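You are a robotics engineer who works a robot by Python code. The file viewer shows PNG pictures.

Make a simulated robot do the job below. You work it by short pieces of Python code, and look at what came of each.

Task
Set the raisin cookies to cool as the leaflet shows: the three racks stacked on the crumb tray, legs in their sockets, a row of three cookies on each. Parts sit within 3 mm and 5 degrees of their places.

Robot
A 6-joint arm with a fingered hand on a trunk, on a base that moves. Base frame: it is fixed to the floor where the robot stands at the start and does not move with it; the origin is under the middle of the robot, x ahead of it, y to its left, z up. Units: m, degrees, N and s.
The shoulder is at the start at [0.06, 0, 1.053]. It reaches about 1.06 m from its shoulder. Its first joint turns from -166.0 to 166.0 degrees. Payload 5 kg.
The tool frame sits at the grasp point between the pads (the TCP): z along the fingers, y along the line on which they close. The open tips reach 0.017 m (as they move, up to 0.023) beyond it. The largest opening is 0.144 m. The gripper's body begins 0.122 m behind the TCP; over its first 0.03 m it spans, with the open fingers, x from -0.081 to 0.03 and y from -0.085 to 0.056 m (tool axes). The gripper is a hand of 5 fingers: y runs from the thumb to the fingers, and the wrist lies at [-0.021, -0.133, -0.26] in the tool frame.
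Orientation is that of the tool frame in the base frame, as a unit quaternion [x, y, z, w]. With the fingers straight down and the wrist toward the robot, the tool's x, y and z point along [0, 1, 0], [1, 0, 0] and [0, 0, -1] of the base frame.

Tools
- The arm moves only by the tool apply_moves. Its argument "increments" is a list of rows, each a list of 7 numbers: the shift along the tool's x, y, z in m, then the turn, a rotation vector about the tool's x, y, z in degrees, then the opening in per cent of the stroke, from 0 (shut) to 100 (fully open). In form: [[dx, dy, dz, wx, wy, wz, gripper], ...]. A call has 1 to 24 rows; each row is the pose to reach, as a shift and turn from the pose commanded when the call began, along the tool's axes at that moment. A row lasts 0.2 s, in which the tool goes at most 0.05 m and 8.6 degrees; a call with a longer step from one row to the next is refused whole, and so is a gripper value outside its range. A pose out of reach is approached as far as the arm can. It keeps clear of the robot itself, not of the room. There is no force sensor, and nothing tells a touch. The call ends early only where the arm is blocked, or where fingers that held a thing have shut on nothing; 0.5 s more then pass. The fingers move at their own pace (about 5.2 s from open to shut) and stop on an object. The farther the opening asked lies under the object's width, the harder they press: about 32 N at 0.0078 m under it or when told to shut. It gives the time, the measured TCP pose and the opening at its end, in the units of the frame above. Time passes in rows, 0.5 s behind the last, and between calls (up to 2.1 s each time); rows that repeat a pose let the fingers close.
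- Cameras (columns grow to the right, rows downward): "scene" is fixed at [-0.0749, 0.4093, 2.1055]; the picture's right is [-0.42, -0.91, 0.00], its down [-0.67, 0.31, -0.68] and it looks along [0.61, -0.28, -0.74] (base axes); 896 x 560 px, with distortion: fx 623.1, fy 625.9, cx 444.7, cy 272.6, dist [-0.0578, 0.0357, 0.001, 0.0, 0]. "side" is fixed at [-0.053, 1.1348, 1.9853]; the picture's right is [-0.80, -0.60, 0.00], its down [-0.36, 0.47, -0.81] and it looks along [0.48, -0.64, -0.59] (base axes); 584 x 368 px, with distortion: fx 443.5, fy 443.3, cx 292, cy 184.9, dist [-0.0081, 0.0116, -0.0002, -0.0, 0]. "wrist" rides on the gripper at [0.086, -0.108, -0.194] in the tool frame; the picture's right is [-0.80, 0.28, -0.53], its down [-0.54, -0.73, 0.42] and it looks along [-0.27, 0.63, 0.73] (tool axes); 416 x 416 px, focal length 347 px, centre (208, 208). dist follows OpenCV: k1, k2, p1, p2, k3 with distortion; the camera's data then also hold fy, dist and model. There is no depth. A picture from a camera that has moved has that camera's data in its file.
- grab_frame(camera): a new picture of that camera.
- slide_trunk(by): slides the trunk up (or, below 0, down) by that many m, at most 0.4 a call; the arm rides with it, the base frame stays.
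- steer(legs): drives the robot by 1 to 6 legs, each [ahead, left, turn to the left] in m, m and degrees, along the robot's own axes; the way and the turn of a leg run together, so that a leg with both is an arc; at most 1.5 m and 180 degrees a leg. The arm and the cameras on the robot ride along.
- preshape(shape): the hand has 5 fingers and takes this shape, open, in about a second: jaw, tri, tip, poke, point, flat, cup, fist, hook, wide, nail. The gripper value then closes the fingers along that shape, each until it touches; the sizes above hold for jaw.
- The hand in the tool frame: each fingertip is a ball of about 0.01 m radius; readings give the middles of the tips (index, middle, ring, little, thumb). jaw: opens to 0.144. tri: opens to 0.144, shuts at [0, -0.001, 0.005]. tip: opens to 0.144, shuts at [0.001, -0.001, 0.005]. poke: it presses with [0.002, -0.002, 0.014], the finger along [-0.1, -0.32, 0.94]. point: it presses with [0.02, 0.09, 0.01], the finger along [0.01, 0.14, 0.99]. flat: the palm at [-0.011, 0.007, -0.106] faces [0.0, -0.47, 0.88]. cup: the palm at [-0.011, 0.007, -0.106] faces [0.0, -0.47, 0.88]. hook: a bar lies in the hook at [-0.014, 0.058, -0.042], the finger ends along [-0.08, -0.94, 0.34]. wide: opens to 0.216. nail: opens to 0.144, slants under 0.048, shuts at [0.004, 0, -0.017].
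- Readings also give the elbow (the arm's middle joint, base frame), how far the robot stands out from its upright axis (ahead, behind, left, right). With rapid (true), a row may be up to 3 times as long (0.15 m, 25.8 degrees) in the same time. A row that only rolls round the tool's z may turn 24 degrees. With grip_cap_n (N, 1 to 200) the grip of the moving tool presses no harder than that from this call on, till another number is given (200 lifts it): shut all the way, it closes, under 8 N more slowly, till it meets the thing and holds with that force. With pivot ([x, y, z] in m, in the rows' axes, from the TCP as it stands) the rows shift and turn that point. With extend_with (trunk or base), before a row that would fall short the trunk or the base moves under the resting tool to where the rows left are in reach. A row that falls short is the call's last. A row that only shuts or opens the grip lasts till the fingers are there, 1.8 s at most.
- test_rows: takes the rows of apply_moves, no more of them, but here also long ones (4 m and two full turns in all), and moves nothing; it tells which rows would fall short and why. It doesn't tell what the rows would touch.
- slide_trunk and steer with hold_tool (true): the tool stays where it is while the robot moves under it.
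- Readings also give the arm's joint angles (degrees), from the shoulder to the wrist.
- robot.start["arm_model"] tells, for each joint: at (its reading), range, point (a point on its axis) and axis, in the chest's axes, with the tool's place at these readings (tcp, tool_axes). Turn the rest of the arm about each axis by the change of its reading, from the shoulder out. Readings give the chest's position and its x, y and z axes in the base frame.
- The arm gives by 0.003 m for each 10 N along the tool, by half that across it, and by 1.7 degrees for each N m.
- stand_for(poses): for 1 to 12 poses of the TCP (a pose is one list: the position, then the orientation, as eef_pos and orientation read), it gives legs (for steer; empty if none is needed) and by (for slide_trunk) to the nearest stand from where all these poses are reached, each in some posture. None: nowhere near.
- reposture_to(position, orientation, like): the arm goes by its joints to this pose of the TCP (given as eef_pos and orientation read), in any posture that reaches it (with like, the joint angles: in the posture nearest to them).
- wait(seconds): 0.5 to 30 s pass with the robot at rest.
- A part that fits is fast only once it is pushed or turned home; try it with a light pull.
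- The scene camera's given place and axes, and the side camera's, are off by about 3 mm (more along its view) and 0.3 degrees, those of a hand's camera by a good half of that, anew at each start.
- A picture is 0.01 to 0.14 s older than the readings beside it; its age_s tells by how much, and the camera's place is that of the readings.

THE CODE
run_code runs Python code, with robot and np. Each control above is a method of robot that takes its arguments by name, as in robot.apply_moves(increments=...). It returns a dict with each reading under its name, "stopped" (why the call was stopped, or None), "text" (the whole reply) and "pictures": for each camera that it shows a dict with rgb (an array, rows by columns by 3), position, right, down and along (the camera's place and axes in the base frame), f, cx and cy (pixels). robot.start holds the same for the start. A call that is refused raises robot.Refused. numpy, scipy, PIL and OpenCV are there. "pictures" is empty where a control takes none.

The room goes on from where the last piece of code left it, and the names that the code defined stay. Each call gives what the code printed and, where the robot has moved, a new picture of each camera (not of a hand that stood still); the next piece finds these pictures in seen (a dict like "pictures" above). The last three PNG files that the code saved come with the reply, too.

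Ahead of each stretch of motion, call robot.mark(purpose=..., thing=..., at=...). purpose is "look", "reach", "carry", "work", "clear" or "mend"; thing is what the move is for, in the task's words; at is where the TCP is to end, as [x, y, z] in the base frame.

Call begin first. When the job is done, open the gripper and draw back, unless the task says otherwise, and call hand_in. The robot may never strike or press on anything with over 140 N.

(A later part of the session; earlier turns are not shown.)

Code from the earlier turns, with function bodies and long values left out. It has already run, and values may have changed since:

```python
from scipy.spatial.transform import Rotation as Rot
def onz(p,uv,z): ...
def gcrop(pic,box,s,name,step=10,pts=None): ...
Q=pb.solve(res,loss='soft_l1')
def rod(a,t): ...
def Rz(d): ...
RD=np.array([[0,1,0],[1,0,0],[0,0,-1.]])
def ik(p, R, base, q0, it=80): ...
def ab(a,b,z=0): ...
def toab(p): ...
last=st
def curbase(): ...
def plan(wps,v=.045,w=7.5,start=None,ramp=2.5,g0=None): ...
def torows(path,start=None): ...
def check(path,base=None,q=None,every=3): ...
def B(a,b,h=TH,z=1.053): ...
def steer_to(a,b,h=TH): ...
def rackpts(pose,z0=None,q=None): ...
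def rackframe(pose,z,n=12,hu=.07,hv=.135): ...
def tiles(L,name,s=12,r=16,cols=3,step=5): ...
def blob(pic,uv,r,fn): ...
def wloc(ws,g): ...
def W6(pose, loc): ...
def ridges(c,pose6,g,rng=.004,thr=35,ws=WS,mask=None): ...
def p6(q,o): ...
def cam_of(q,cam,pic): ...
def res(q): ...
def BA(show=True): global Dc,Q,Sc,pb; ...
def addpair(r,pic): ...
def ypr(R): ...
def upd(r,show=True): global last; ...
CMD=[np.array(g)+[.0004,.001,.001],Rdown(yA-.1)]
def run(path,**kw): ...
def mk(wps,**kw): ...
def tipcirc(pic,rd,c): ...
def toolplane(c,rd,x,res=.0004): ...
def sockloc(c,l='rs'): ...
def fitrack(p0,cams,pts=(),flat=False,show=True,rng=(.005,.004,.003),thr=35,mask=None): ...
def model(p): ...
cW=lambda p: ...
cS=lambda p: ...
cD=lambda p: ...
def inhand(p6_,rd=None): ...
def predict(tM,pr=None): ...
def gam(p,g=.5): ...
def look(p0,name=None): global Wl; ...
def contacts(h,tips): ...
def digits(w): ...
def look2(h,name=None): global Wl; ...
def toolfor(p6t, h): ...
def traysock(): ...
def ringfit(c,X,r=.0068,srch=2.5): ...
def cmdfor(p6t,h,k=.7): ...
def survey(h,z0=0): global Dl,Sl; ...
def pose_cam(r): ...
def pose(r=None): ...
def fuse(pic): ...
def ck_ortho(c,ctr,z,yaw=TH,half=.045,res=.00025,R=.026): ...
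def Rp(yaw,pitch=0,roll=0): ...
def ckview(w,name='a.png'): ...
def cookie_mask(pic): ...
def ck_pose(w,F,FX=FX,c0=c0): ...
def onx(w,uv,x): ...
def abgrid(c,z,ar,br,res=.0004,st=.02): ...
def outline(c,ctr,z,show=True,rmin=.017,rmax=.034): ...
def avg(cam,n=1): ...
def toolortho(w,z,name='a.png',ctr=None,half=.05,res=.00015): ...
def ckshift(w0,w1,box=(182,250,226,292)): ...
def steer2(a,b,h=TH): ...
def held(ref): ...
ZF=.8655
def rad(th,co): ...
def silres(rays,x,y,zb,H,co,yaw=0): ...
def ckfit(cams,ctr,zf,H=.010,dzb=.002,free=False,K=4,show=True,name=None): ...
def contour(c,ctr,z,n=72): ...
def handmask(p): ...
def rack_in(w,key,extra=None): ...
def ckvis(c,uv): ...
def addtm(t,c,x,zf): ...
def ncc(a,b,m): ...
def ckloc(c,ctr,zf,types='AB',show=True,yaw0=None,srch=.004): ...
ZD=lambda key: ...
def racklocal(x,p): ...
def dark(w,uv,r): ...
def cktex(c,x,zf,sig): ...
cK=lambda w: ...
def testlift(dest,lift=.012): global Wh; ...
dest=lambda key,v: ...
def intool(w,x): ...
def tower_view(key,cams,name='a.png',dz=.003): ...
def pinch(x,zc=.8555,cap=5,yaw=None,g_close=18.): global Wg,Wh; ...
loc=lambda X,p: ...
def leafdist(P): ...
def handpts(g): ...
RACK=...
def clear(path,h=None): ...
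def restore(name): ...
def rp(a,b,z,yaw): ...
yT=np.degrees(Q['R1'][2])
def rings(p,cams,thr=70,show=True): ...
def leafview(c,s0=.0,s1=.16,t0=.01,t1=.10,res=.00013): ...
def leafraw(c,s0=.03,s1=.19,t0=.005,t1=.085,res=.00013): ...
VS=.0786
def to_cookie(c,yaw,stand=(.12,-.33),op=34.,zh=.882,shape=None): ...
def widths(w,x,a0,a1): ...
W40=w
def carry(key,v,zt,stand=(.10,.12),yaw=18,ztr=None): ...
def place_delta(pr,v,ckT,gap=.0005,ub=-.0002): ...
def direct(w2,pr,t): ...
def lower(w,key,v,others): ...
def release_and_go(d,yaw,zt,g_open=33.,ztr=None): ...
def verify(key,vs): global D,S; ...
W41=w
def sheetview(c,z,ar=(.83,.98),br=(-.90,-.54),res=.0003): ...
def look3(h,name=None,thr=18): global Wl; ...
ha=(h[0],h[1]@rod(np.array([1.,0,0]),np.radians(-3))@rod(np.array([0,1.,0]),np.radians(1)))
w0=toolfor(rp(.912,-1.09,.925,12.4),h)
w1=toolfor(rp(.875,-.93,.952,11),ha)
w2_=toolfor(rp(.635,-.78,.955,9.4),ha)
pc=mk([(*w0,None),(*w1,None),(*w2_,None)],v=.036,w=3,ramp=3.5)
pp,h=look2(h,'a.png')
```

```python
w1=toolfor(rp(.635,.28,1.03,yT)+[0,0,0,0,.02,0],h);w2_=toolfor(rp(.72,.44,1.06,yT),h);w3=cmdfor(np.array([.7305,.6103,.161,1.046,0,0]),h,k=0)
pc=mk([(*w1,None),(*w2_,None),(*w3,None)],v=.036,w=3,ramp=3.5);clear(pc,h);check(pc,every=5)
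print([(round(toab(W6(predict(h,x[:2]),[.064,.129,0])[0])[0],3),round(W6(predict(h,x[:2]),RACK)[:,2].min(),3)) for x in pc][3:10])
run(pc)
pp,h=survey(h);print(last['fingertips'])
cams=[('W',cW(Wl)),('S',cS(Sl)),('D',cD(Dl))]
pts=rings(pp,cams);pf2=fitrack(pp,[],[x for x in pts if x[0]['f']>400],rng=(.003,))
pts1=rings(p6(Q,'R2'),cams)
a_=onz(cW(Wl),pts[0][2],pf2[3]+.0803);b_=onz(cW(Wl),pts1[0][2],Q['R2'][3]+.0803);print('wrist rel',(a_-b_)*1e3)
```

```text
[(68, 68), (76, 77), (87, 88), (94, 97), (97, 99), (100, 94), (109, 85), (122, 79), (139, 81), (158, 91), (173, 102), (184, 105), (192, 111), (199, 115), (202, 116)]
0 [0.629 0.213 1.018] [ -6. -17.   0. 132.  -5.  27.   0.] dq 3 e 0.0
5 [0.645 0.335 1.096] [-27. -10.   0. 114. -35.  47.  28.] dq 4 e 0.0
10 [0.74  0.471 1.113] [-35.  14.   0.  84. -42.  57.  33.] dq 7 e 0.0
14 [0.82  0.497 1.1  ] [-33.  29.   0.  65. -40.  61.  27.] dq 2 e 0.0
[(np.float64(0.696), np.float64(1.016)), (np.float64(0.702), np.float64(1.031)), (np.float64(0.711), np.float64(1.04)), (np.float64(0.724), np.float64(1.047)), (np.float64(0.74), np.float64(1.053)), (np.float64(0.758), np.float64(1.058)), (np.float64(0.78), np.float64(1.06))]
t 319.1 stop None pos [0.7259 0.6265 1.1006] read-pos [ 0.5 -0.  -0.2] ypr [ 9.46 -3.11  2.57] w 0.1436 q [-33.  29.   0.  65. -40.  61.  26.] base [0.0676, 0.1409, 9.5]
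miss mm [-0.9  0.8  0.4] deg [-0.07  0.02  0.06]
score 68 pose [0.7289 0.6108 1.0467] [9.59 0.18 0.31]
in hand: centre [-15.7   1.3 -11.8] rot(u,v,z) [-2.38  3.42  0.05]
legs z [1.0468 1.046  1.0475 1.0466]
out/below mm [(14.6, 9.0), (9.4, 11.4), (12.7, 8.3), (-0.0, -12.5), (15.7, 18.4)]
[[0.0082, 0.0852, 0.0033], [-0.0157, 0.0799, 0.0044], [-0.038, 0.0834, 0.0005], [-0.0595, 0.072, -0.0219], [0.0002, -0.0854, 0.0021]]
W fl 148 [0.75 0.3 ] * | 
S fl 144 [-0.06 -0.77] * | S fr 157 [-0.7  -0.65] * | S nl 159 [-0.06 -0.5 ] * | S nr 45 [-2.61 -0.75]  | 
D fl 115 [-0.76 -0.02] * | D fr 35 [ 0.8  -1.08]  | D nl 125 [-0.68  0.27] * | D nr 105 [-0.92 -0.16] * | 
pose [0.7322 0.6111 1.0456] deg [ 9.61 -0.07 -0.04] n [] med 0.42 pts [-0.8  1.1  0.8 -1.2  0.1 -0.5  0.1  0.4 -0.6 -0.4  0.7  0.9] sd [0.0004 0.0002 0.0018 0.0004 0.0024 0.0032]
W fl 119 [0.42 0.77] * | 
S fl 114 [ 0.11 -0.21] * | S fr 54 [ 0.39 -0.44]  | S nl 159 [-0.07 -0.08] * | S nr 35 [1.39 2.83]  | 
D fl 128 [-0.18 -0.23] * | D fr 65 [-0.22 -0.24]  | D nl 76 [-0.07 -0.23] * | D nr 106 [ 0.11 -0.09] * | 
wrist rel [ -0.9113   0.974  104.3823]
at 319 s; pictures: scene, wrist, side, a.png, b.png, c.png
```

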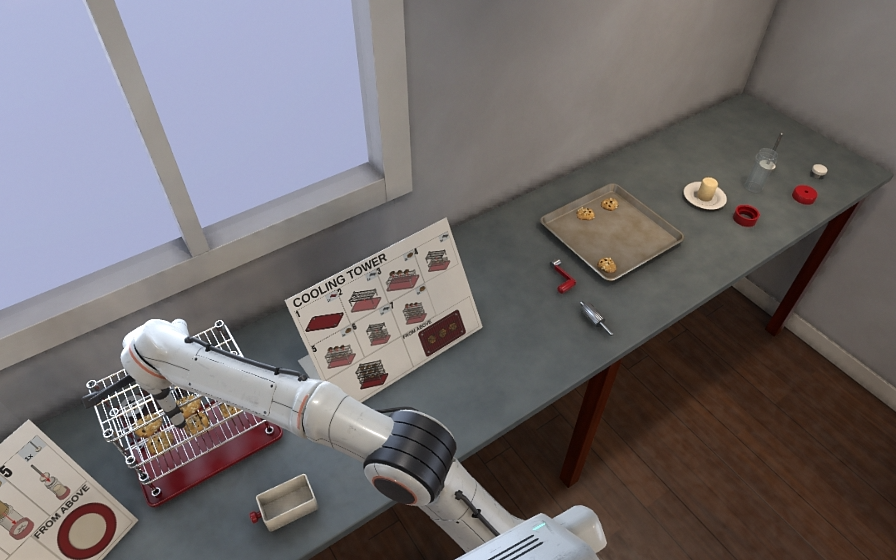

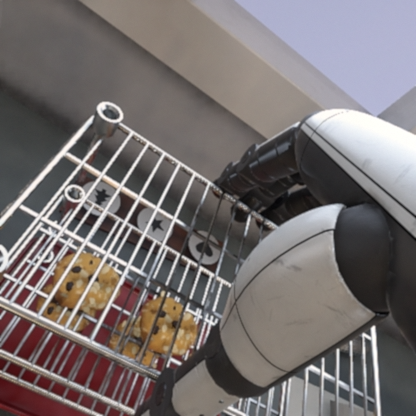

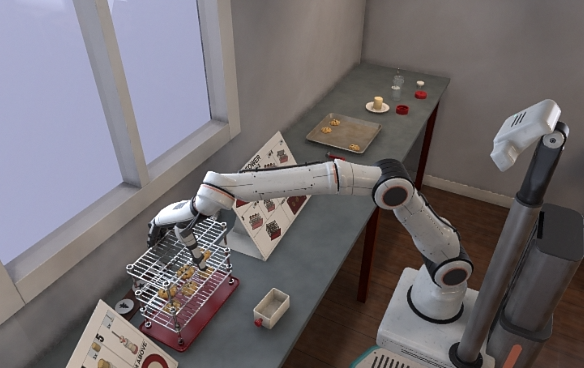

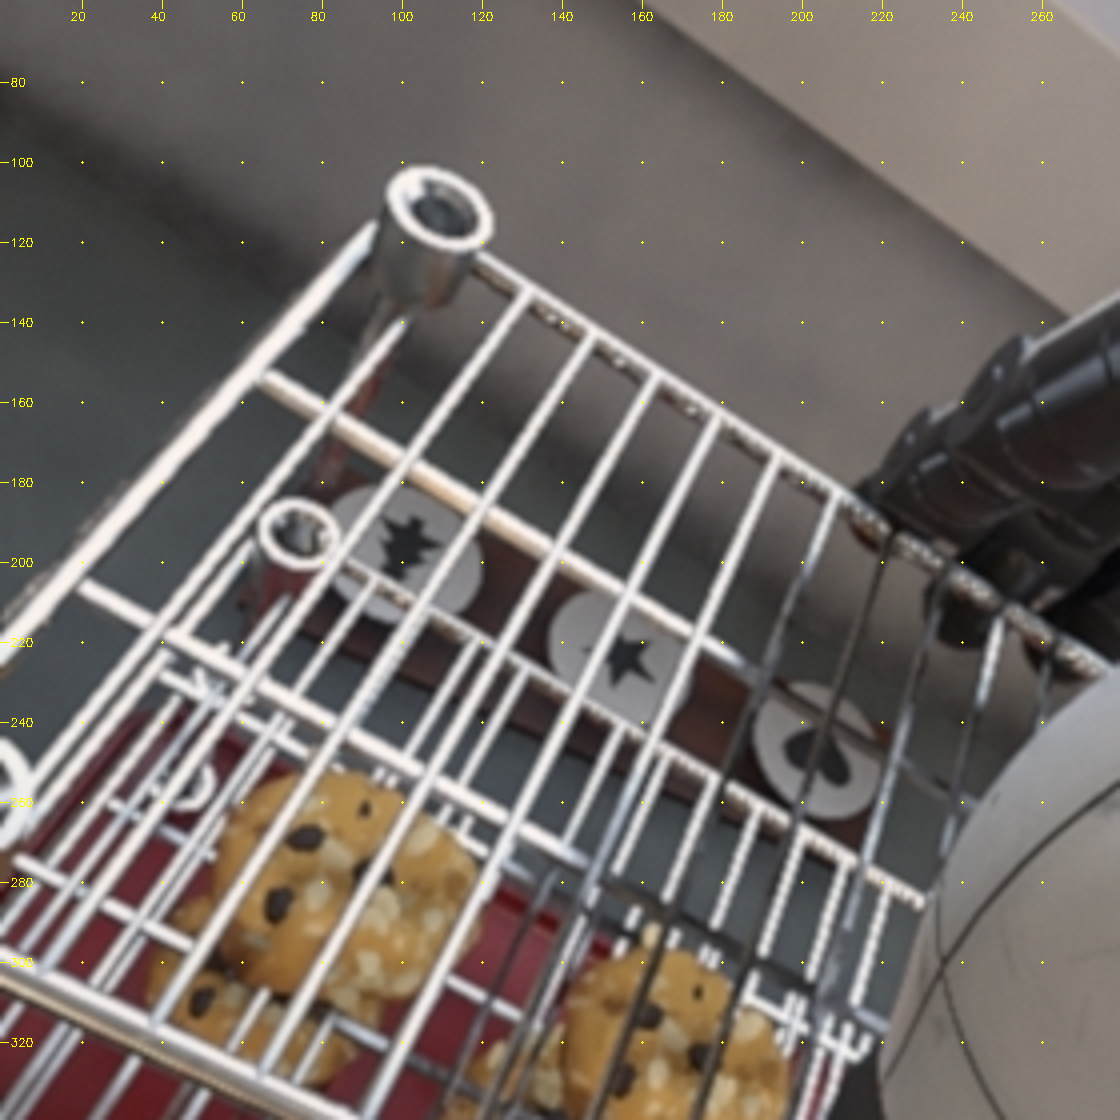

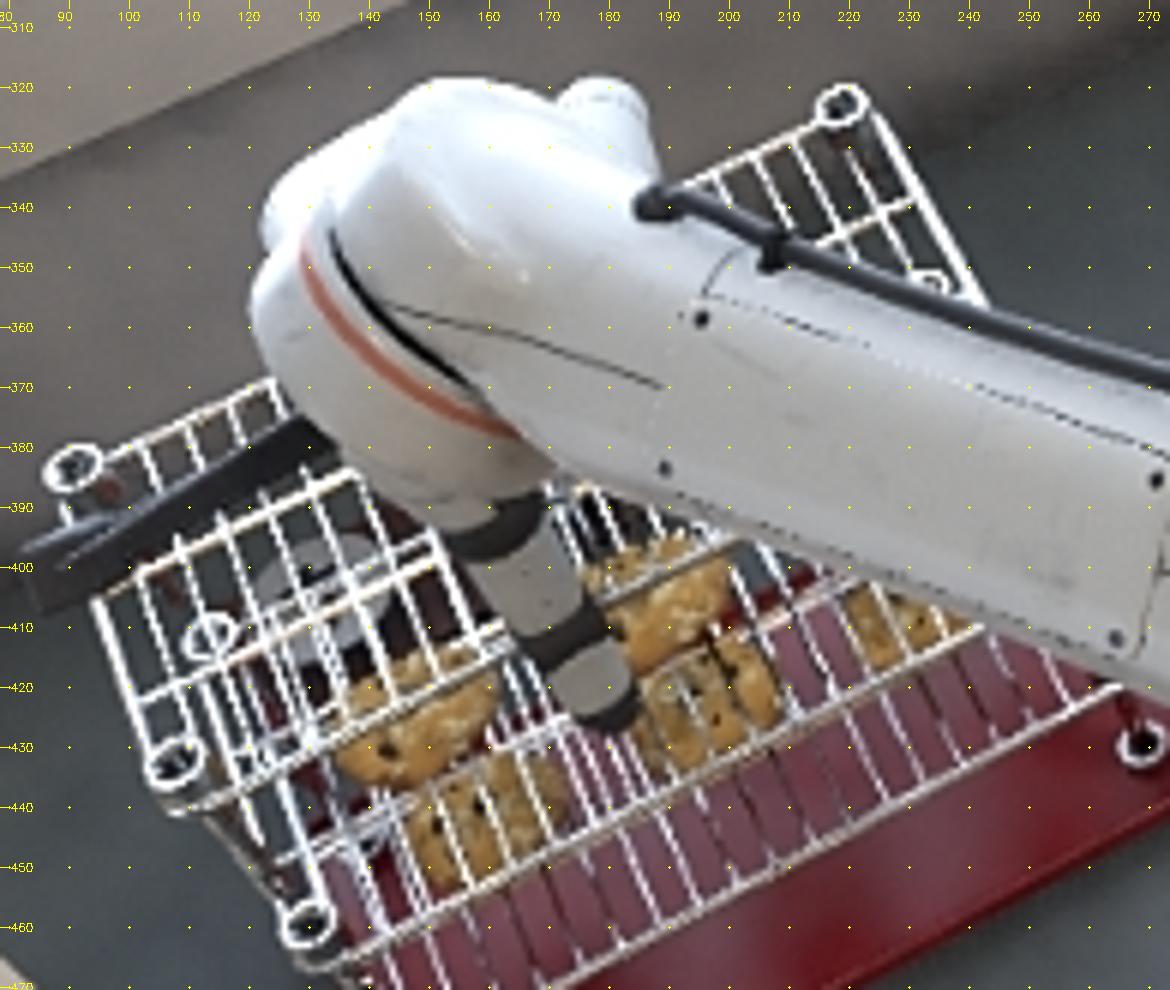

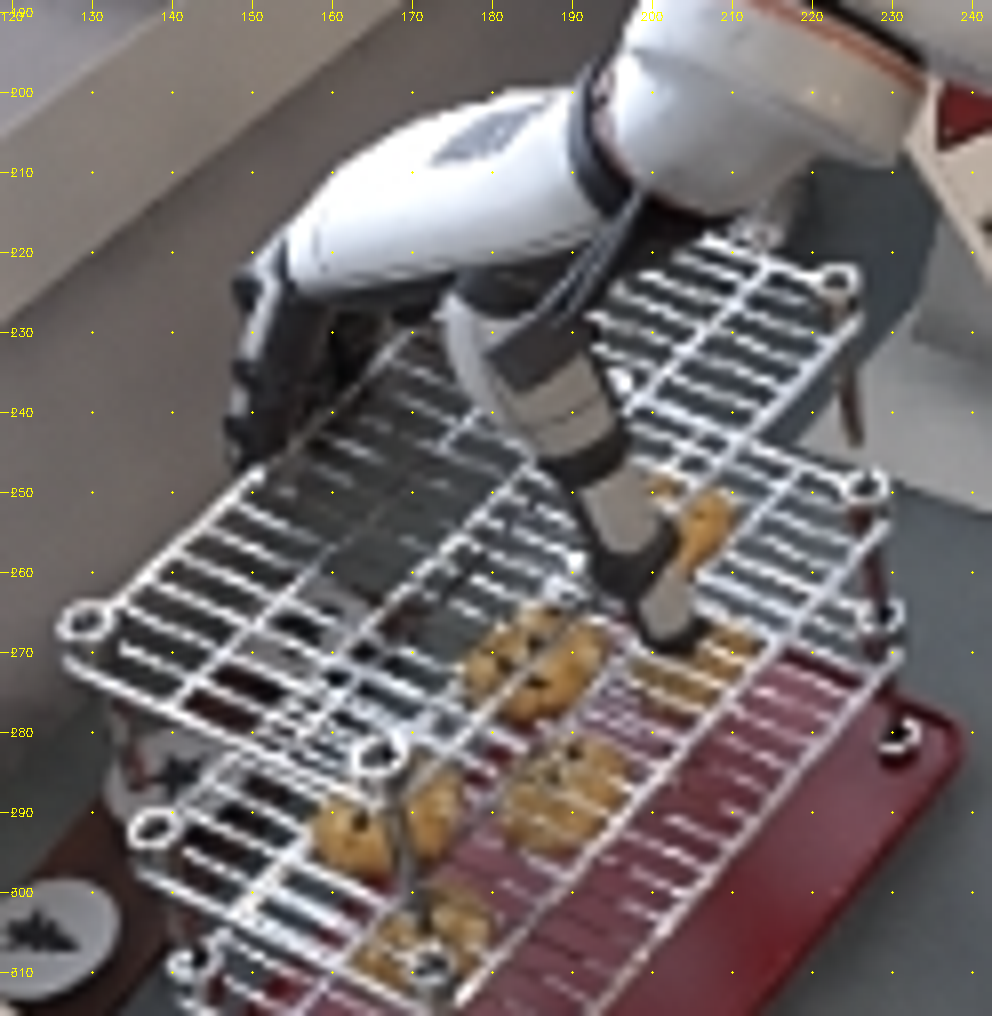

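```python
est=np.array([.7313-.0002,.6106+.0006,np.radians(9.6),1.046,np.radians(.05),np.radians(.12)])
he=inhand(est)
g,Rg=cmdfor(np.array([.7313,.6106,.161,1.024,0,0]),he,k=.9)
path=[(g+[0,0,dz],Rg,50.) for dz in (.019,.012,.005,.001,-.002,-.005,-.009,-.013,-.016)]
run(path)
pp,h=survey(h)
cams=[('W',cW(Wl)),('S',cS(Sl)),('D',cD(Dl))]
pts=rings(pp,cams);pf2=fitrack(pp,[],[x for x in pts if x[0]['f']>400],rng=(.003,))
```

```text
in hand: centre [-15.5   3.3 -10.9] rot(u,v,z) [-2.52  3.24  0.06]
t 321.2 stop None pos [0.7276 0.626  1.0649] read-pos [ 0.2 -0.5  0.1] ypr [ 9.02 -3.18  2.54] w 0.1436 q [-33.  29.   0.  70. -41.  56.  31.] base [0.0676, 0.1409, 9.5]
miss mm [0.6 0.7 2.7] deg [-0.06  0.08 -0.02]
score 66 pose [0.7303 0.6103 1.0115] [8.93 0.01 0.27]
in hand: centre [-15.4   1.2 -12.3] rot(u,v,z) [-2.52  3.44 -0.16]
legs z [1.0113 1.0112 1.0119 1.0118]
out/below mm [(16.1, 8.9), (7.7, 13.2), (12.9, 8.8), (0.3, -11.9), (14.6, 18.8)]
W fl 147 [0.46 0.05] * | 
S fl 152 [ 0.09 -0.74] * | S fr 147 [-0.03 -0.46] * | S nl 164 [-0.12 -0.18] * | S nr 49 [ 0.22 -1.21]  | 
D fl 123 [-0.37 -0.05] * | D fr 39 [0.44 0.02]  | D nl 117 [-0.31  0.15] * | D nr 127 [-0.41 -0.09] * | 
pose [0.7321 0.6102 1.0112] deg [ 8.72 -0.27 -0.11] n [] med 0.28 pts [-0.2  1.3 -0.4 -0.3  0.6 -0.8  0.1 -0.7 -1.1  0.   1.1  0.5] sd [0.0004 0.0002 0.0018 0.0004 0.0026 0.0034]
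at 321 s; pictures: scene, wrist, side, a.png, b.png, c.png
```

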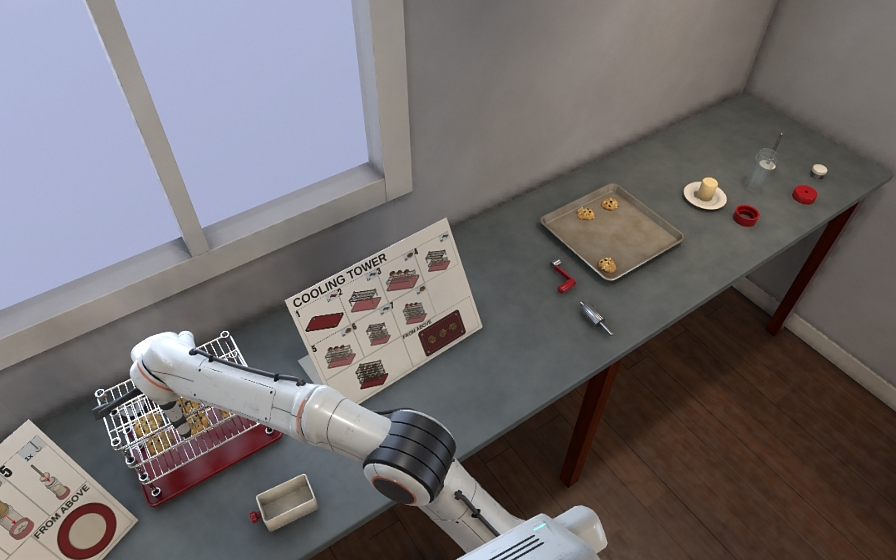

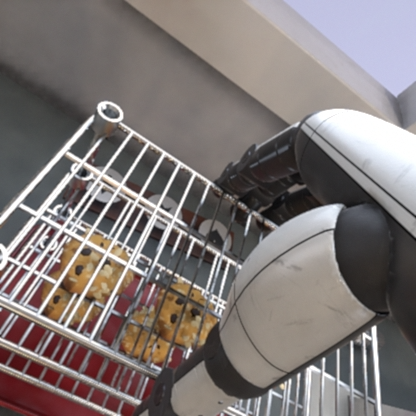

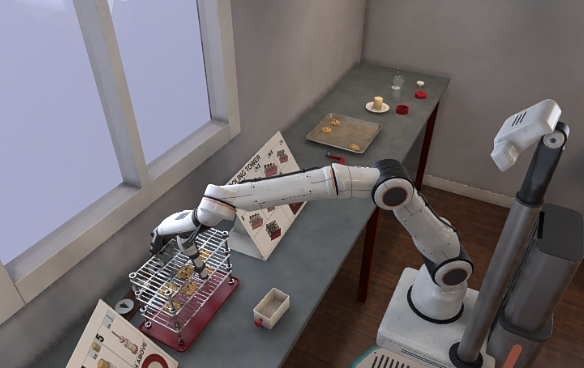

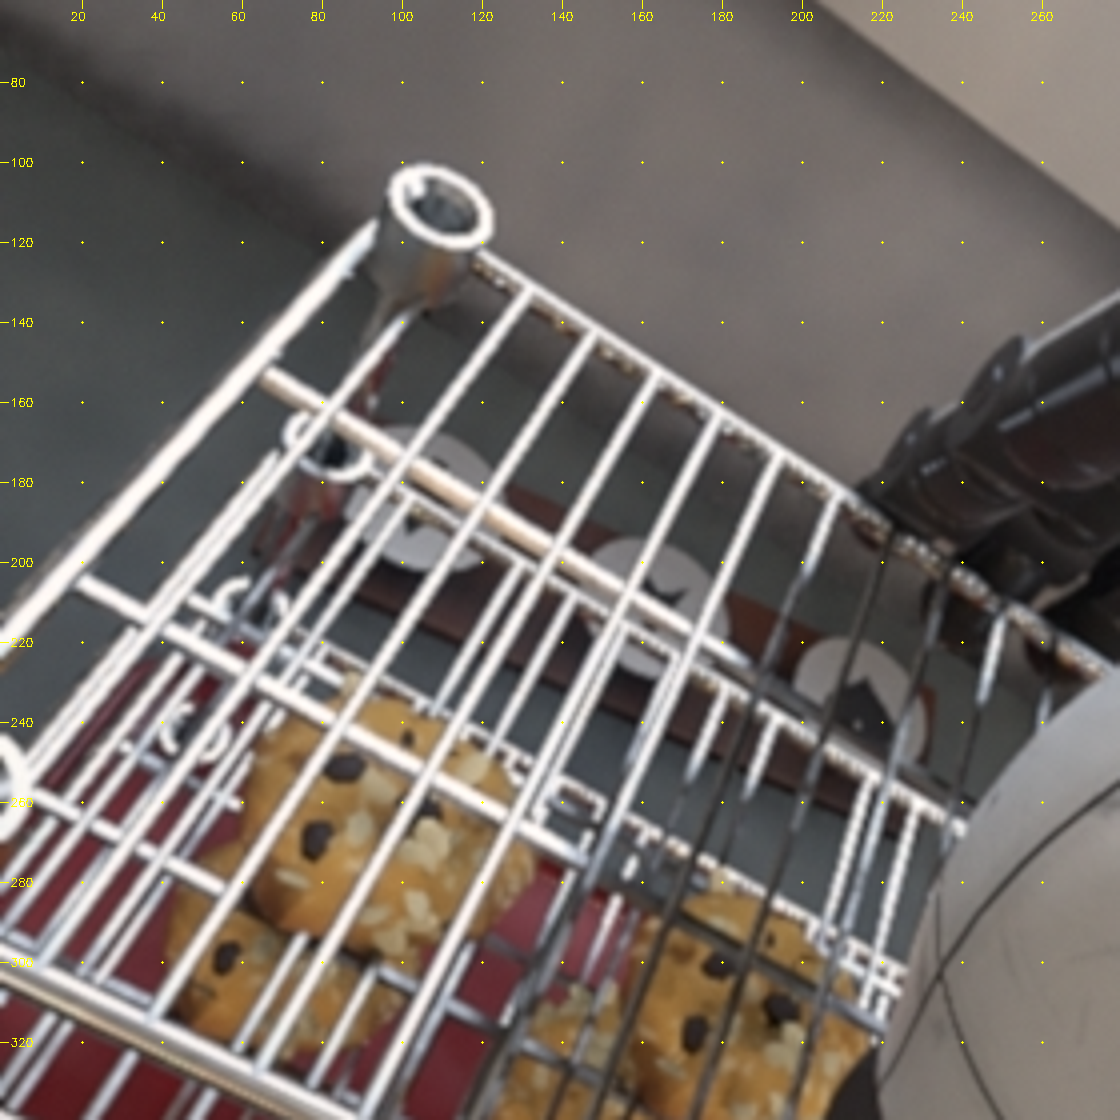

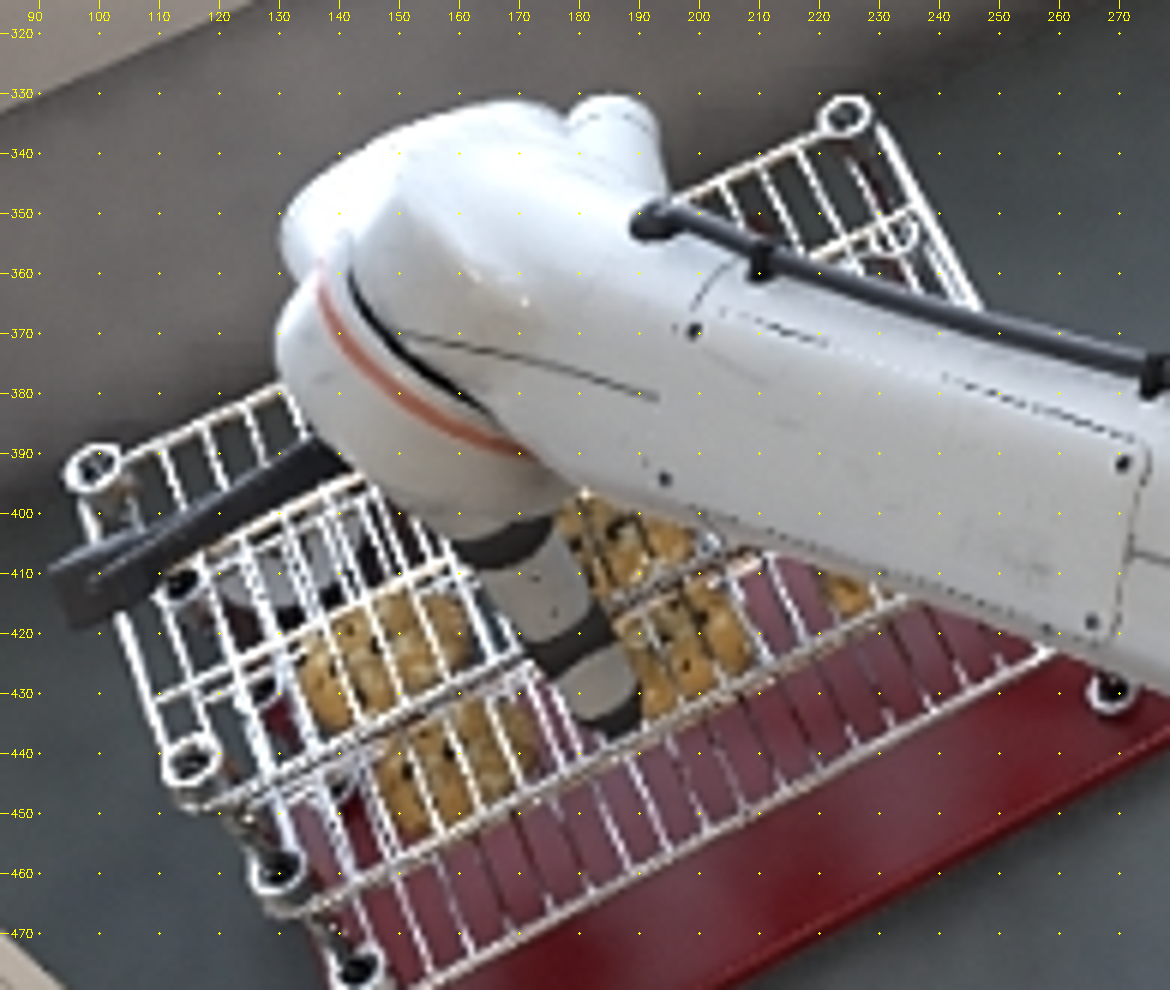

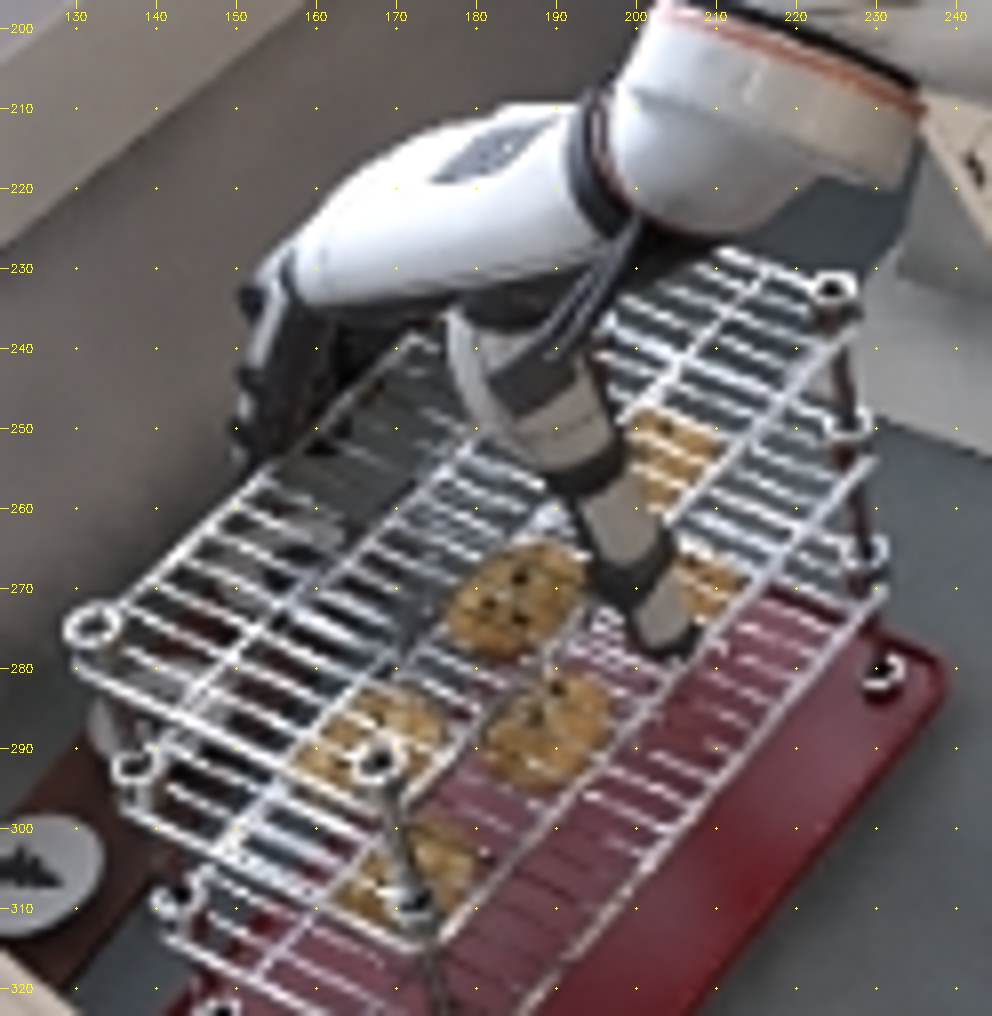

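```python
g=CMD[0]+[0,0,.003];Rg=CMD[1];tr=ab(.625,.19,1.05)
robot.mark(purpose='clear',thing='third rack',at=tr.tolist())
p2=plan([(g+[-.001,0,.045],None,None),(ab(.69,.44,1.125),Rp(3,-2,1),None),(tr,Rp(-10,-1.2),None)],start=(g,Rg),g0=80.,ramp=3);clear(p2);check(p2,every=30)
print([toab(p+R@[-.03,.1,0]).round(3) for p,R,_ in p2])
run([(g,Rg,50.),(g,Rg,80.),(g,Rg,80.)]+p2)
S=avg('scene');D=avg('side');cams=[('S',cS(S)),('D',cD(D))]
pts=rings(p6(Q,'R3'),cams);pf2=fitrack(p6(Q,'R3'),[],pts,rng=(.003,))
for k,c_ in ((2,ab(.896,-.71)),(3,ab(.888,-.801)),(7,ab(.709,-.614))):
    t,x=ckloc(cS(S),c_,ZF,'A',show=False);print(k,t,toab([*x[:2],0])[:2].round(4),round((np.degrees(x[2])+180)%360-180))
```

```text
[203, 204, 184, 168, 155, 131, 109, 100, 95, 85, 82, 82, 82]
0 [0.82  0.497 1.08 ] [-33.  29.   0.  68. -41.  58.  30.] dq 2 e 0.0
12 [0.625 0.19  1.05 ] [-15. -15.   0. 124. -44.  49.  39.] dq 2 e 0.0
[array([0.92 , 0.466, 1.084]), array([0.919, 0.466, 1.113]), array([0.88 , 0.454, 1.123]), array([0.838, 0.437, 1.126]), array([0.799, 0.414, 1.128]), array([0.776, 0.373, 1.126]), array([0.76 , 0.329, 1.119]), array([0.747, 0.286, 1.108]), array([0.735, 0.243, 1.095]), array([0.725, 0.2  , 1.08 ]), array([0.717, 0.164, 1.066]), array([0.712, 0.14 , 1.057]), array([0.709, 0.128, 1.052])]
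t 327.2 stop None pos [0.5862 0.2909 1.0498] read-pos [-0.   0.1  0. ] ypr [-10.2   -1.12   0.02] w 0.1736 q [-15. -15.   0. 124. -44.  50.  40.] base [0.0676, 0.1409, 9.5]
miss mm [ 1.2  0.3 -0.2] deg [ 0.03  0.07 -0.2 ]
S fl 159 [ 0.47 -0.03] * | S fr 147 [0.36 0.18] * | S nl 158 [0.5  0.14] * | S nr 133 [0.08 0.28] * | 
D fl 129 [0.19 0.09] * | D fr 101 [ 0.12 -0.12] * | D nl 114 [0.25 0.09] * | D nr 117 [ 0.13 -0.  ] * | 
pose [0.7314 0.61   1.0108] deg [ 9.14 -0.13 -0.1 ] n [] med 0.29 pts [-0.2  0.6 -0.2 -0.8 -0.7  0.   1.4 -0.8  0.  -0.2  0.6  0.7 -0.7  0.4  0.3  0.5] sd [0.0004 0.0002 0.0014 0.0003 0.002  0.0029]
2 A [ 0.8962 -0.7097] -100
3 A [ 0.8876 -0.8012] 94
7 A [ 0.7089 -0.6151] 2
at 327 s; pictures: scene, wrist, side
```

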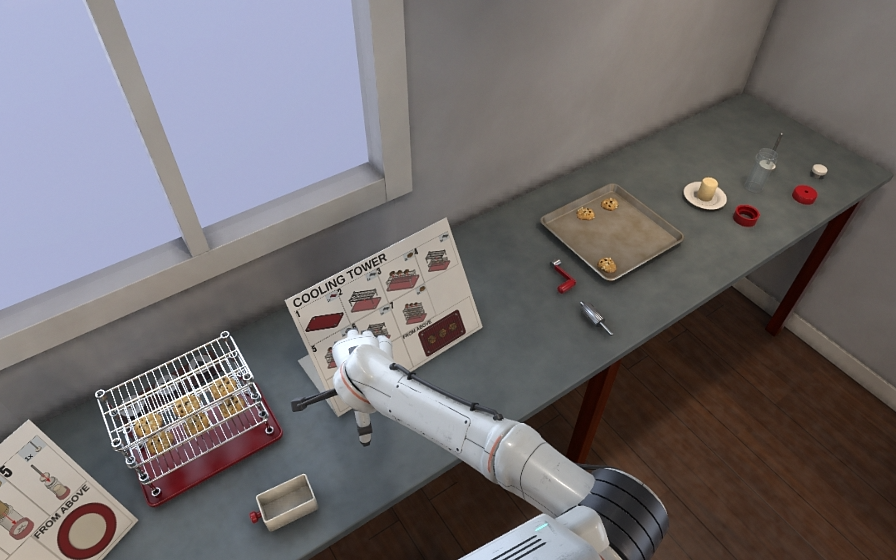

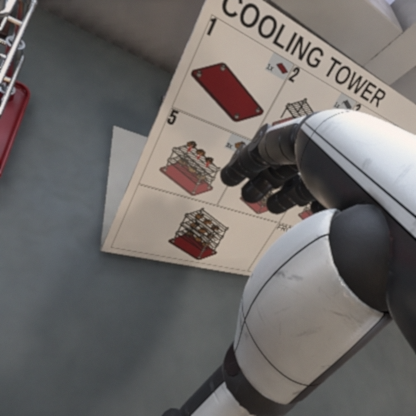

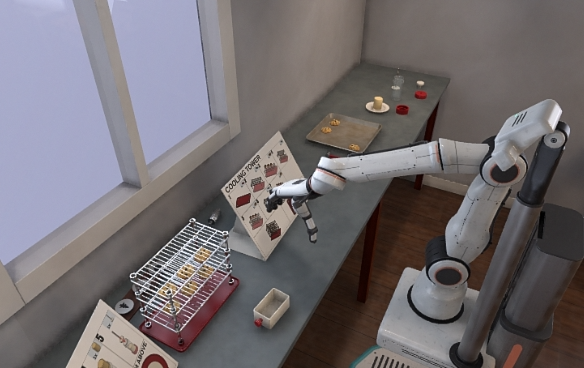

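```python
Q['R3']=np.array([.7312,.6101,.1597,1.0110])
c0=ab(.8963,-.7098)
w=to_cookie(c0,-45.5,stand=(.10,-.37),shape='nail');W50=w
ckloc(cW(w),c0,ZF,'B');t,x=ckloc(cW(w),c0,ZF,'A')
p,R=pose();print('off',(x[:2]-(p+R[:,0]*.0028)[:2])*1e3)
gcrop(gam(w,.75),(110,120,330,416),4,'b.png')
xx=ckfit([cW(w),cW(W40),cW(W41)],x,ZF,name='a.png');print([(a,float((rad(np.radians([a,a+180]),xx[4:]).sum()*1e3).round(1))) for a in range(-70,0,10)])
```

```text
t 330.1 stop None pos [ 0.6718 -0.1883  1.0501] read-pos [-0.2  0.3  0.2] ypr [-10.09  -1.23   0.11] w 0.1736 q [-15. -15.   0. 124. -44.  50.  40.] base [0.1578, -0.339, 9.8]
t 331.1 stop None pos [ 0.6718 -0.1885  1.0504] read-pos [-0.2  0.2  0.2] ypr [-10.19  -1.22   0.04] w 0.1397 q [-15. -15.   0. 124. -44.  50.  40.] base [0.1578, -0.339, 9.8]
0 [ 0.641 -0.311  1.048] [-13. -14.   0. 123. -44.  49.  40.] dq 2 e 0.0
13 [ 0.893 -0.712  0.882] [ 21.  48.   0.  64. -45.  46.  43.] dq 3 e 0.0
t 335.0 stop None pos [ 0.9979 -0.5543  0.8807] read-pos [-0.2 -0.3 -0.4] ypr [-45.26  -1.01   0.11] w 0.0496 q [ 22.  48.   0.  65. -44.  45.  42.] base [0.1578, -0.339, 9.8]
miss mm [-0.8  0.3 -1.3] deg [0.21 0.06 0.24]
[[0.0022, 0.0351, -0.0157], [0.0016, -0.0362, -0.0148]]
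cookie B ncc 0.74 [ 1.0021 -0.5518] yaw 77.5
cookie A ncc 0.8 [ 1.0018 -0.5516] yaw -99.8
off [1.9423 0.7832]
ck [ 1.0009 -0.5522] zb,H,R [ 2.  10.  25.6] co [-2.1  0.4 -0.9 -1.1 -0.1 -0.1 -0.7 -0.3] n [48, 50, 60] med 0.83
[(-70, 53.6), (-60, 52.5), (-50, 51.2), (-40, 49.9), (-30, 48.7), (-20, 47.6), (-10, 46.9)]
at 335 s; pictures: scene, wrist, side, b.png, a.png
```

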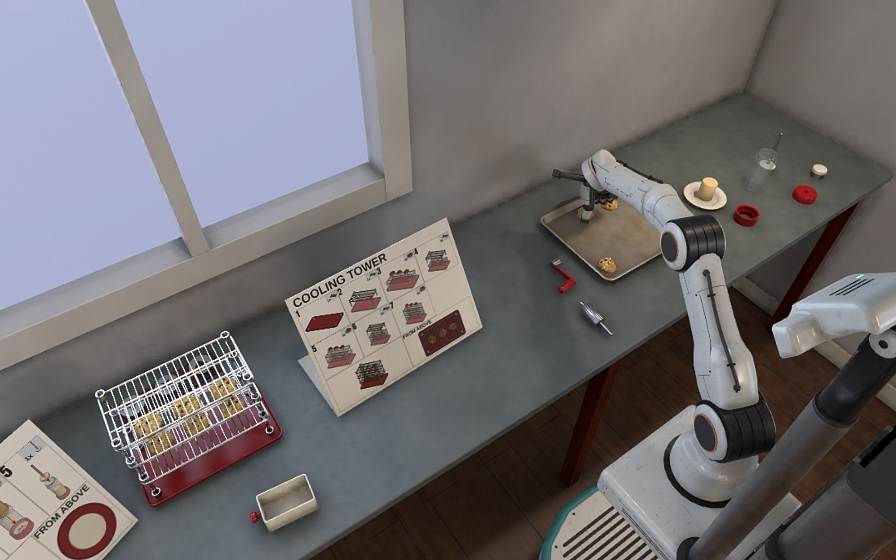

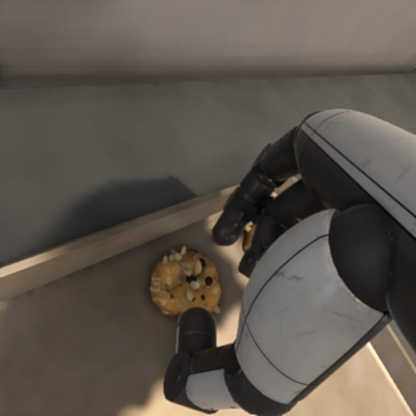

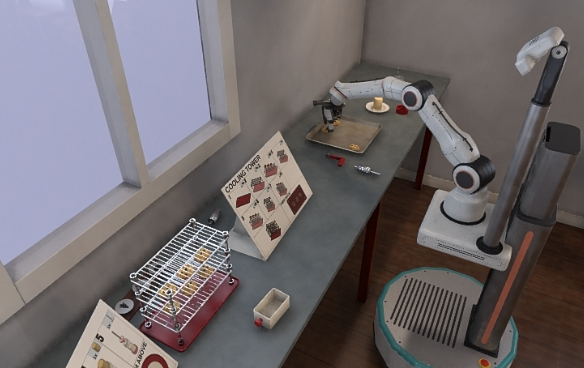

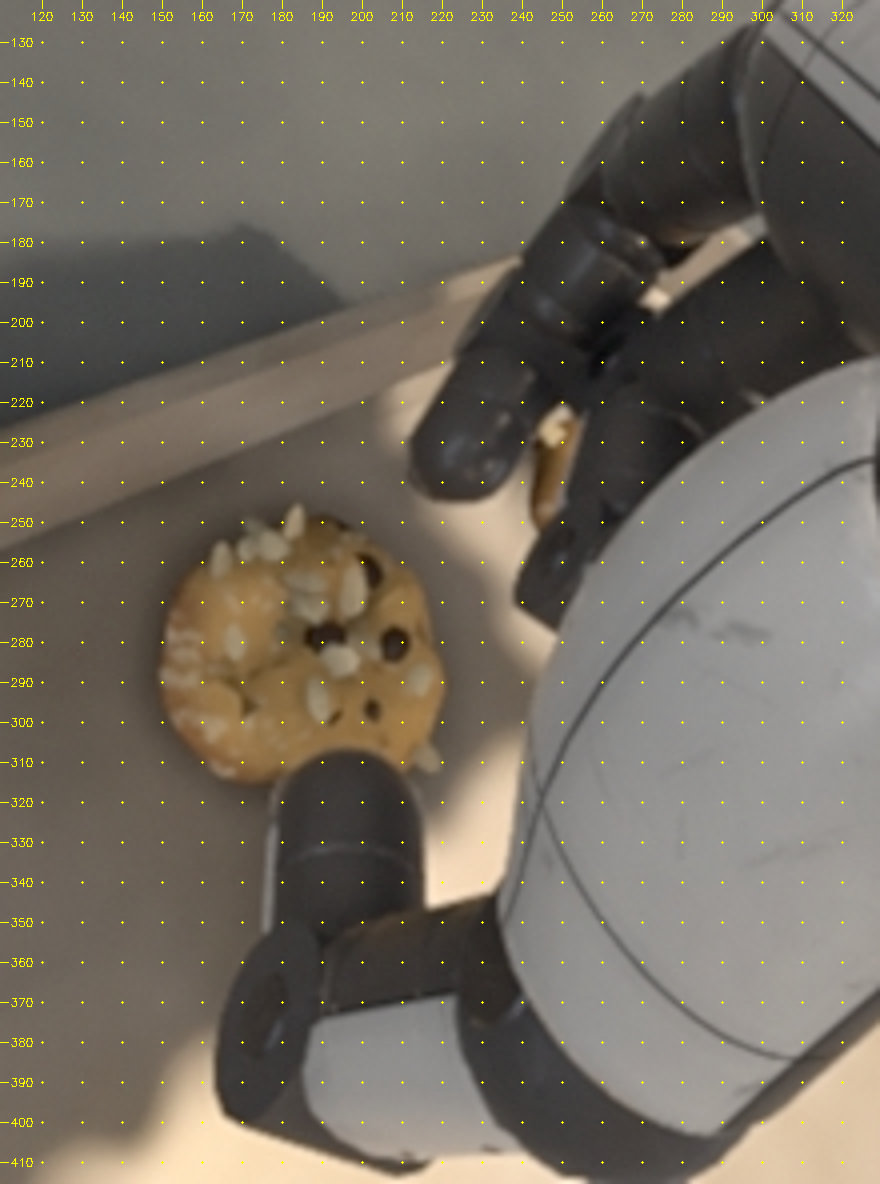

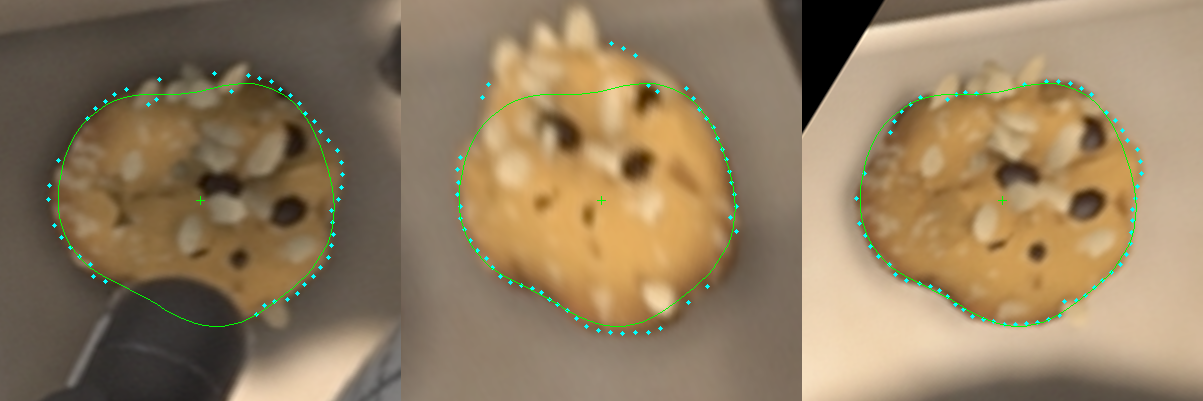

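```python
pinch(x[:2]+[-.0009,.0008],zc=.8555,yaw=-44.5)
tg,xg=ckloc(cW(Wg),x,ZF,t,yaw0=x[2]);ckT=intool(Wg,xg);W51=Wg
gcrop(gam(Wg,.75),(110,150,330,416),4,'b.png')
if abs(ckT[0]-.003)<.002 and .037<last['grip_width']<.047 and ckT[2]<-.0063: dd=testlift(dest('R3',VS))
```

```text
t 337.6 stop None pos [ 0.9986 -0.5534  0.8579] read-pos [ 0.3  0.6 -0.2] ypr [-44.51  -1.18  -0.01] w 0.0425 q [ 22.  49.   0.  66. -45.  42.  44.] base [0.1578, -0.339, 9.8]
miss mm [-0.2  0.1  2.4] deg [ 0.01  0.02 -0.01]
tips z [0.8755 0.8755] [[0.0023, 0.0323, -0.017], [0.0017, -0.0328, -0.0183]]
cookie A ncc 0.8 [ 1.0007 -0.5498] yaw -100.8
in tool [ 4.  -0.9 -7.3]
t 338.9 stop None pos [ 0.998  -0.5536  0.8665] read-pos [-1.  -0.5  0.8] ypr [-44.52  -0.99   0.01] w 0.0418 q [ 22.  48.   0.  66. -44.  43.  43.] base [0.1578, -0.339, 9.8]
miss mm [-0.7 -0.  -1. ] deg [ 0.16  0.14 -0.02]
shift px [-0.21  0.26] rot -0.1 cc 0.967
at 339 s; pictures: scene, wrist, side, b.png, a.png
```

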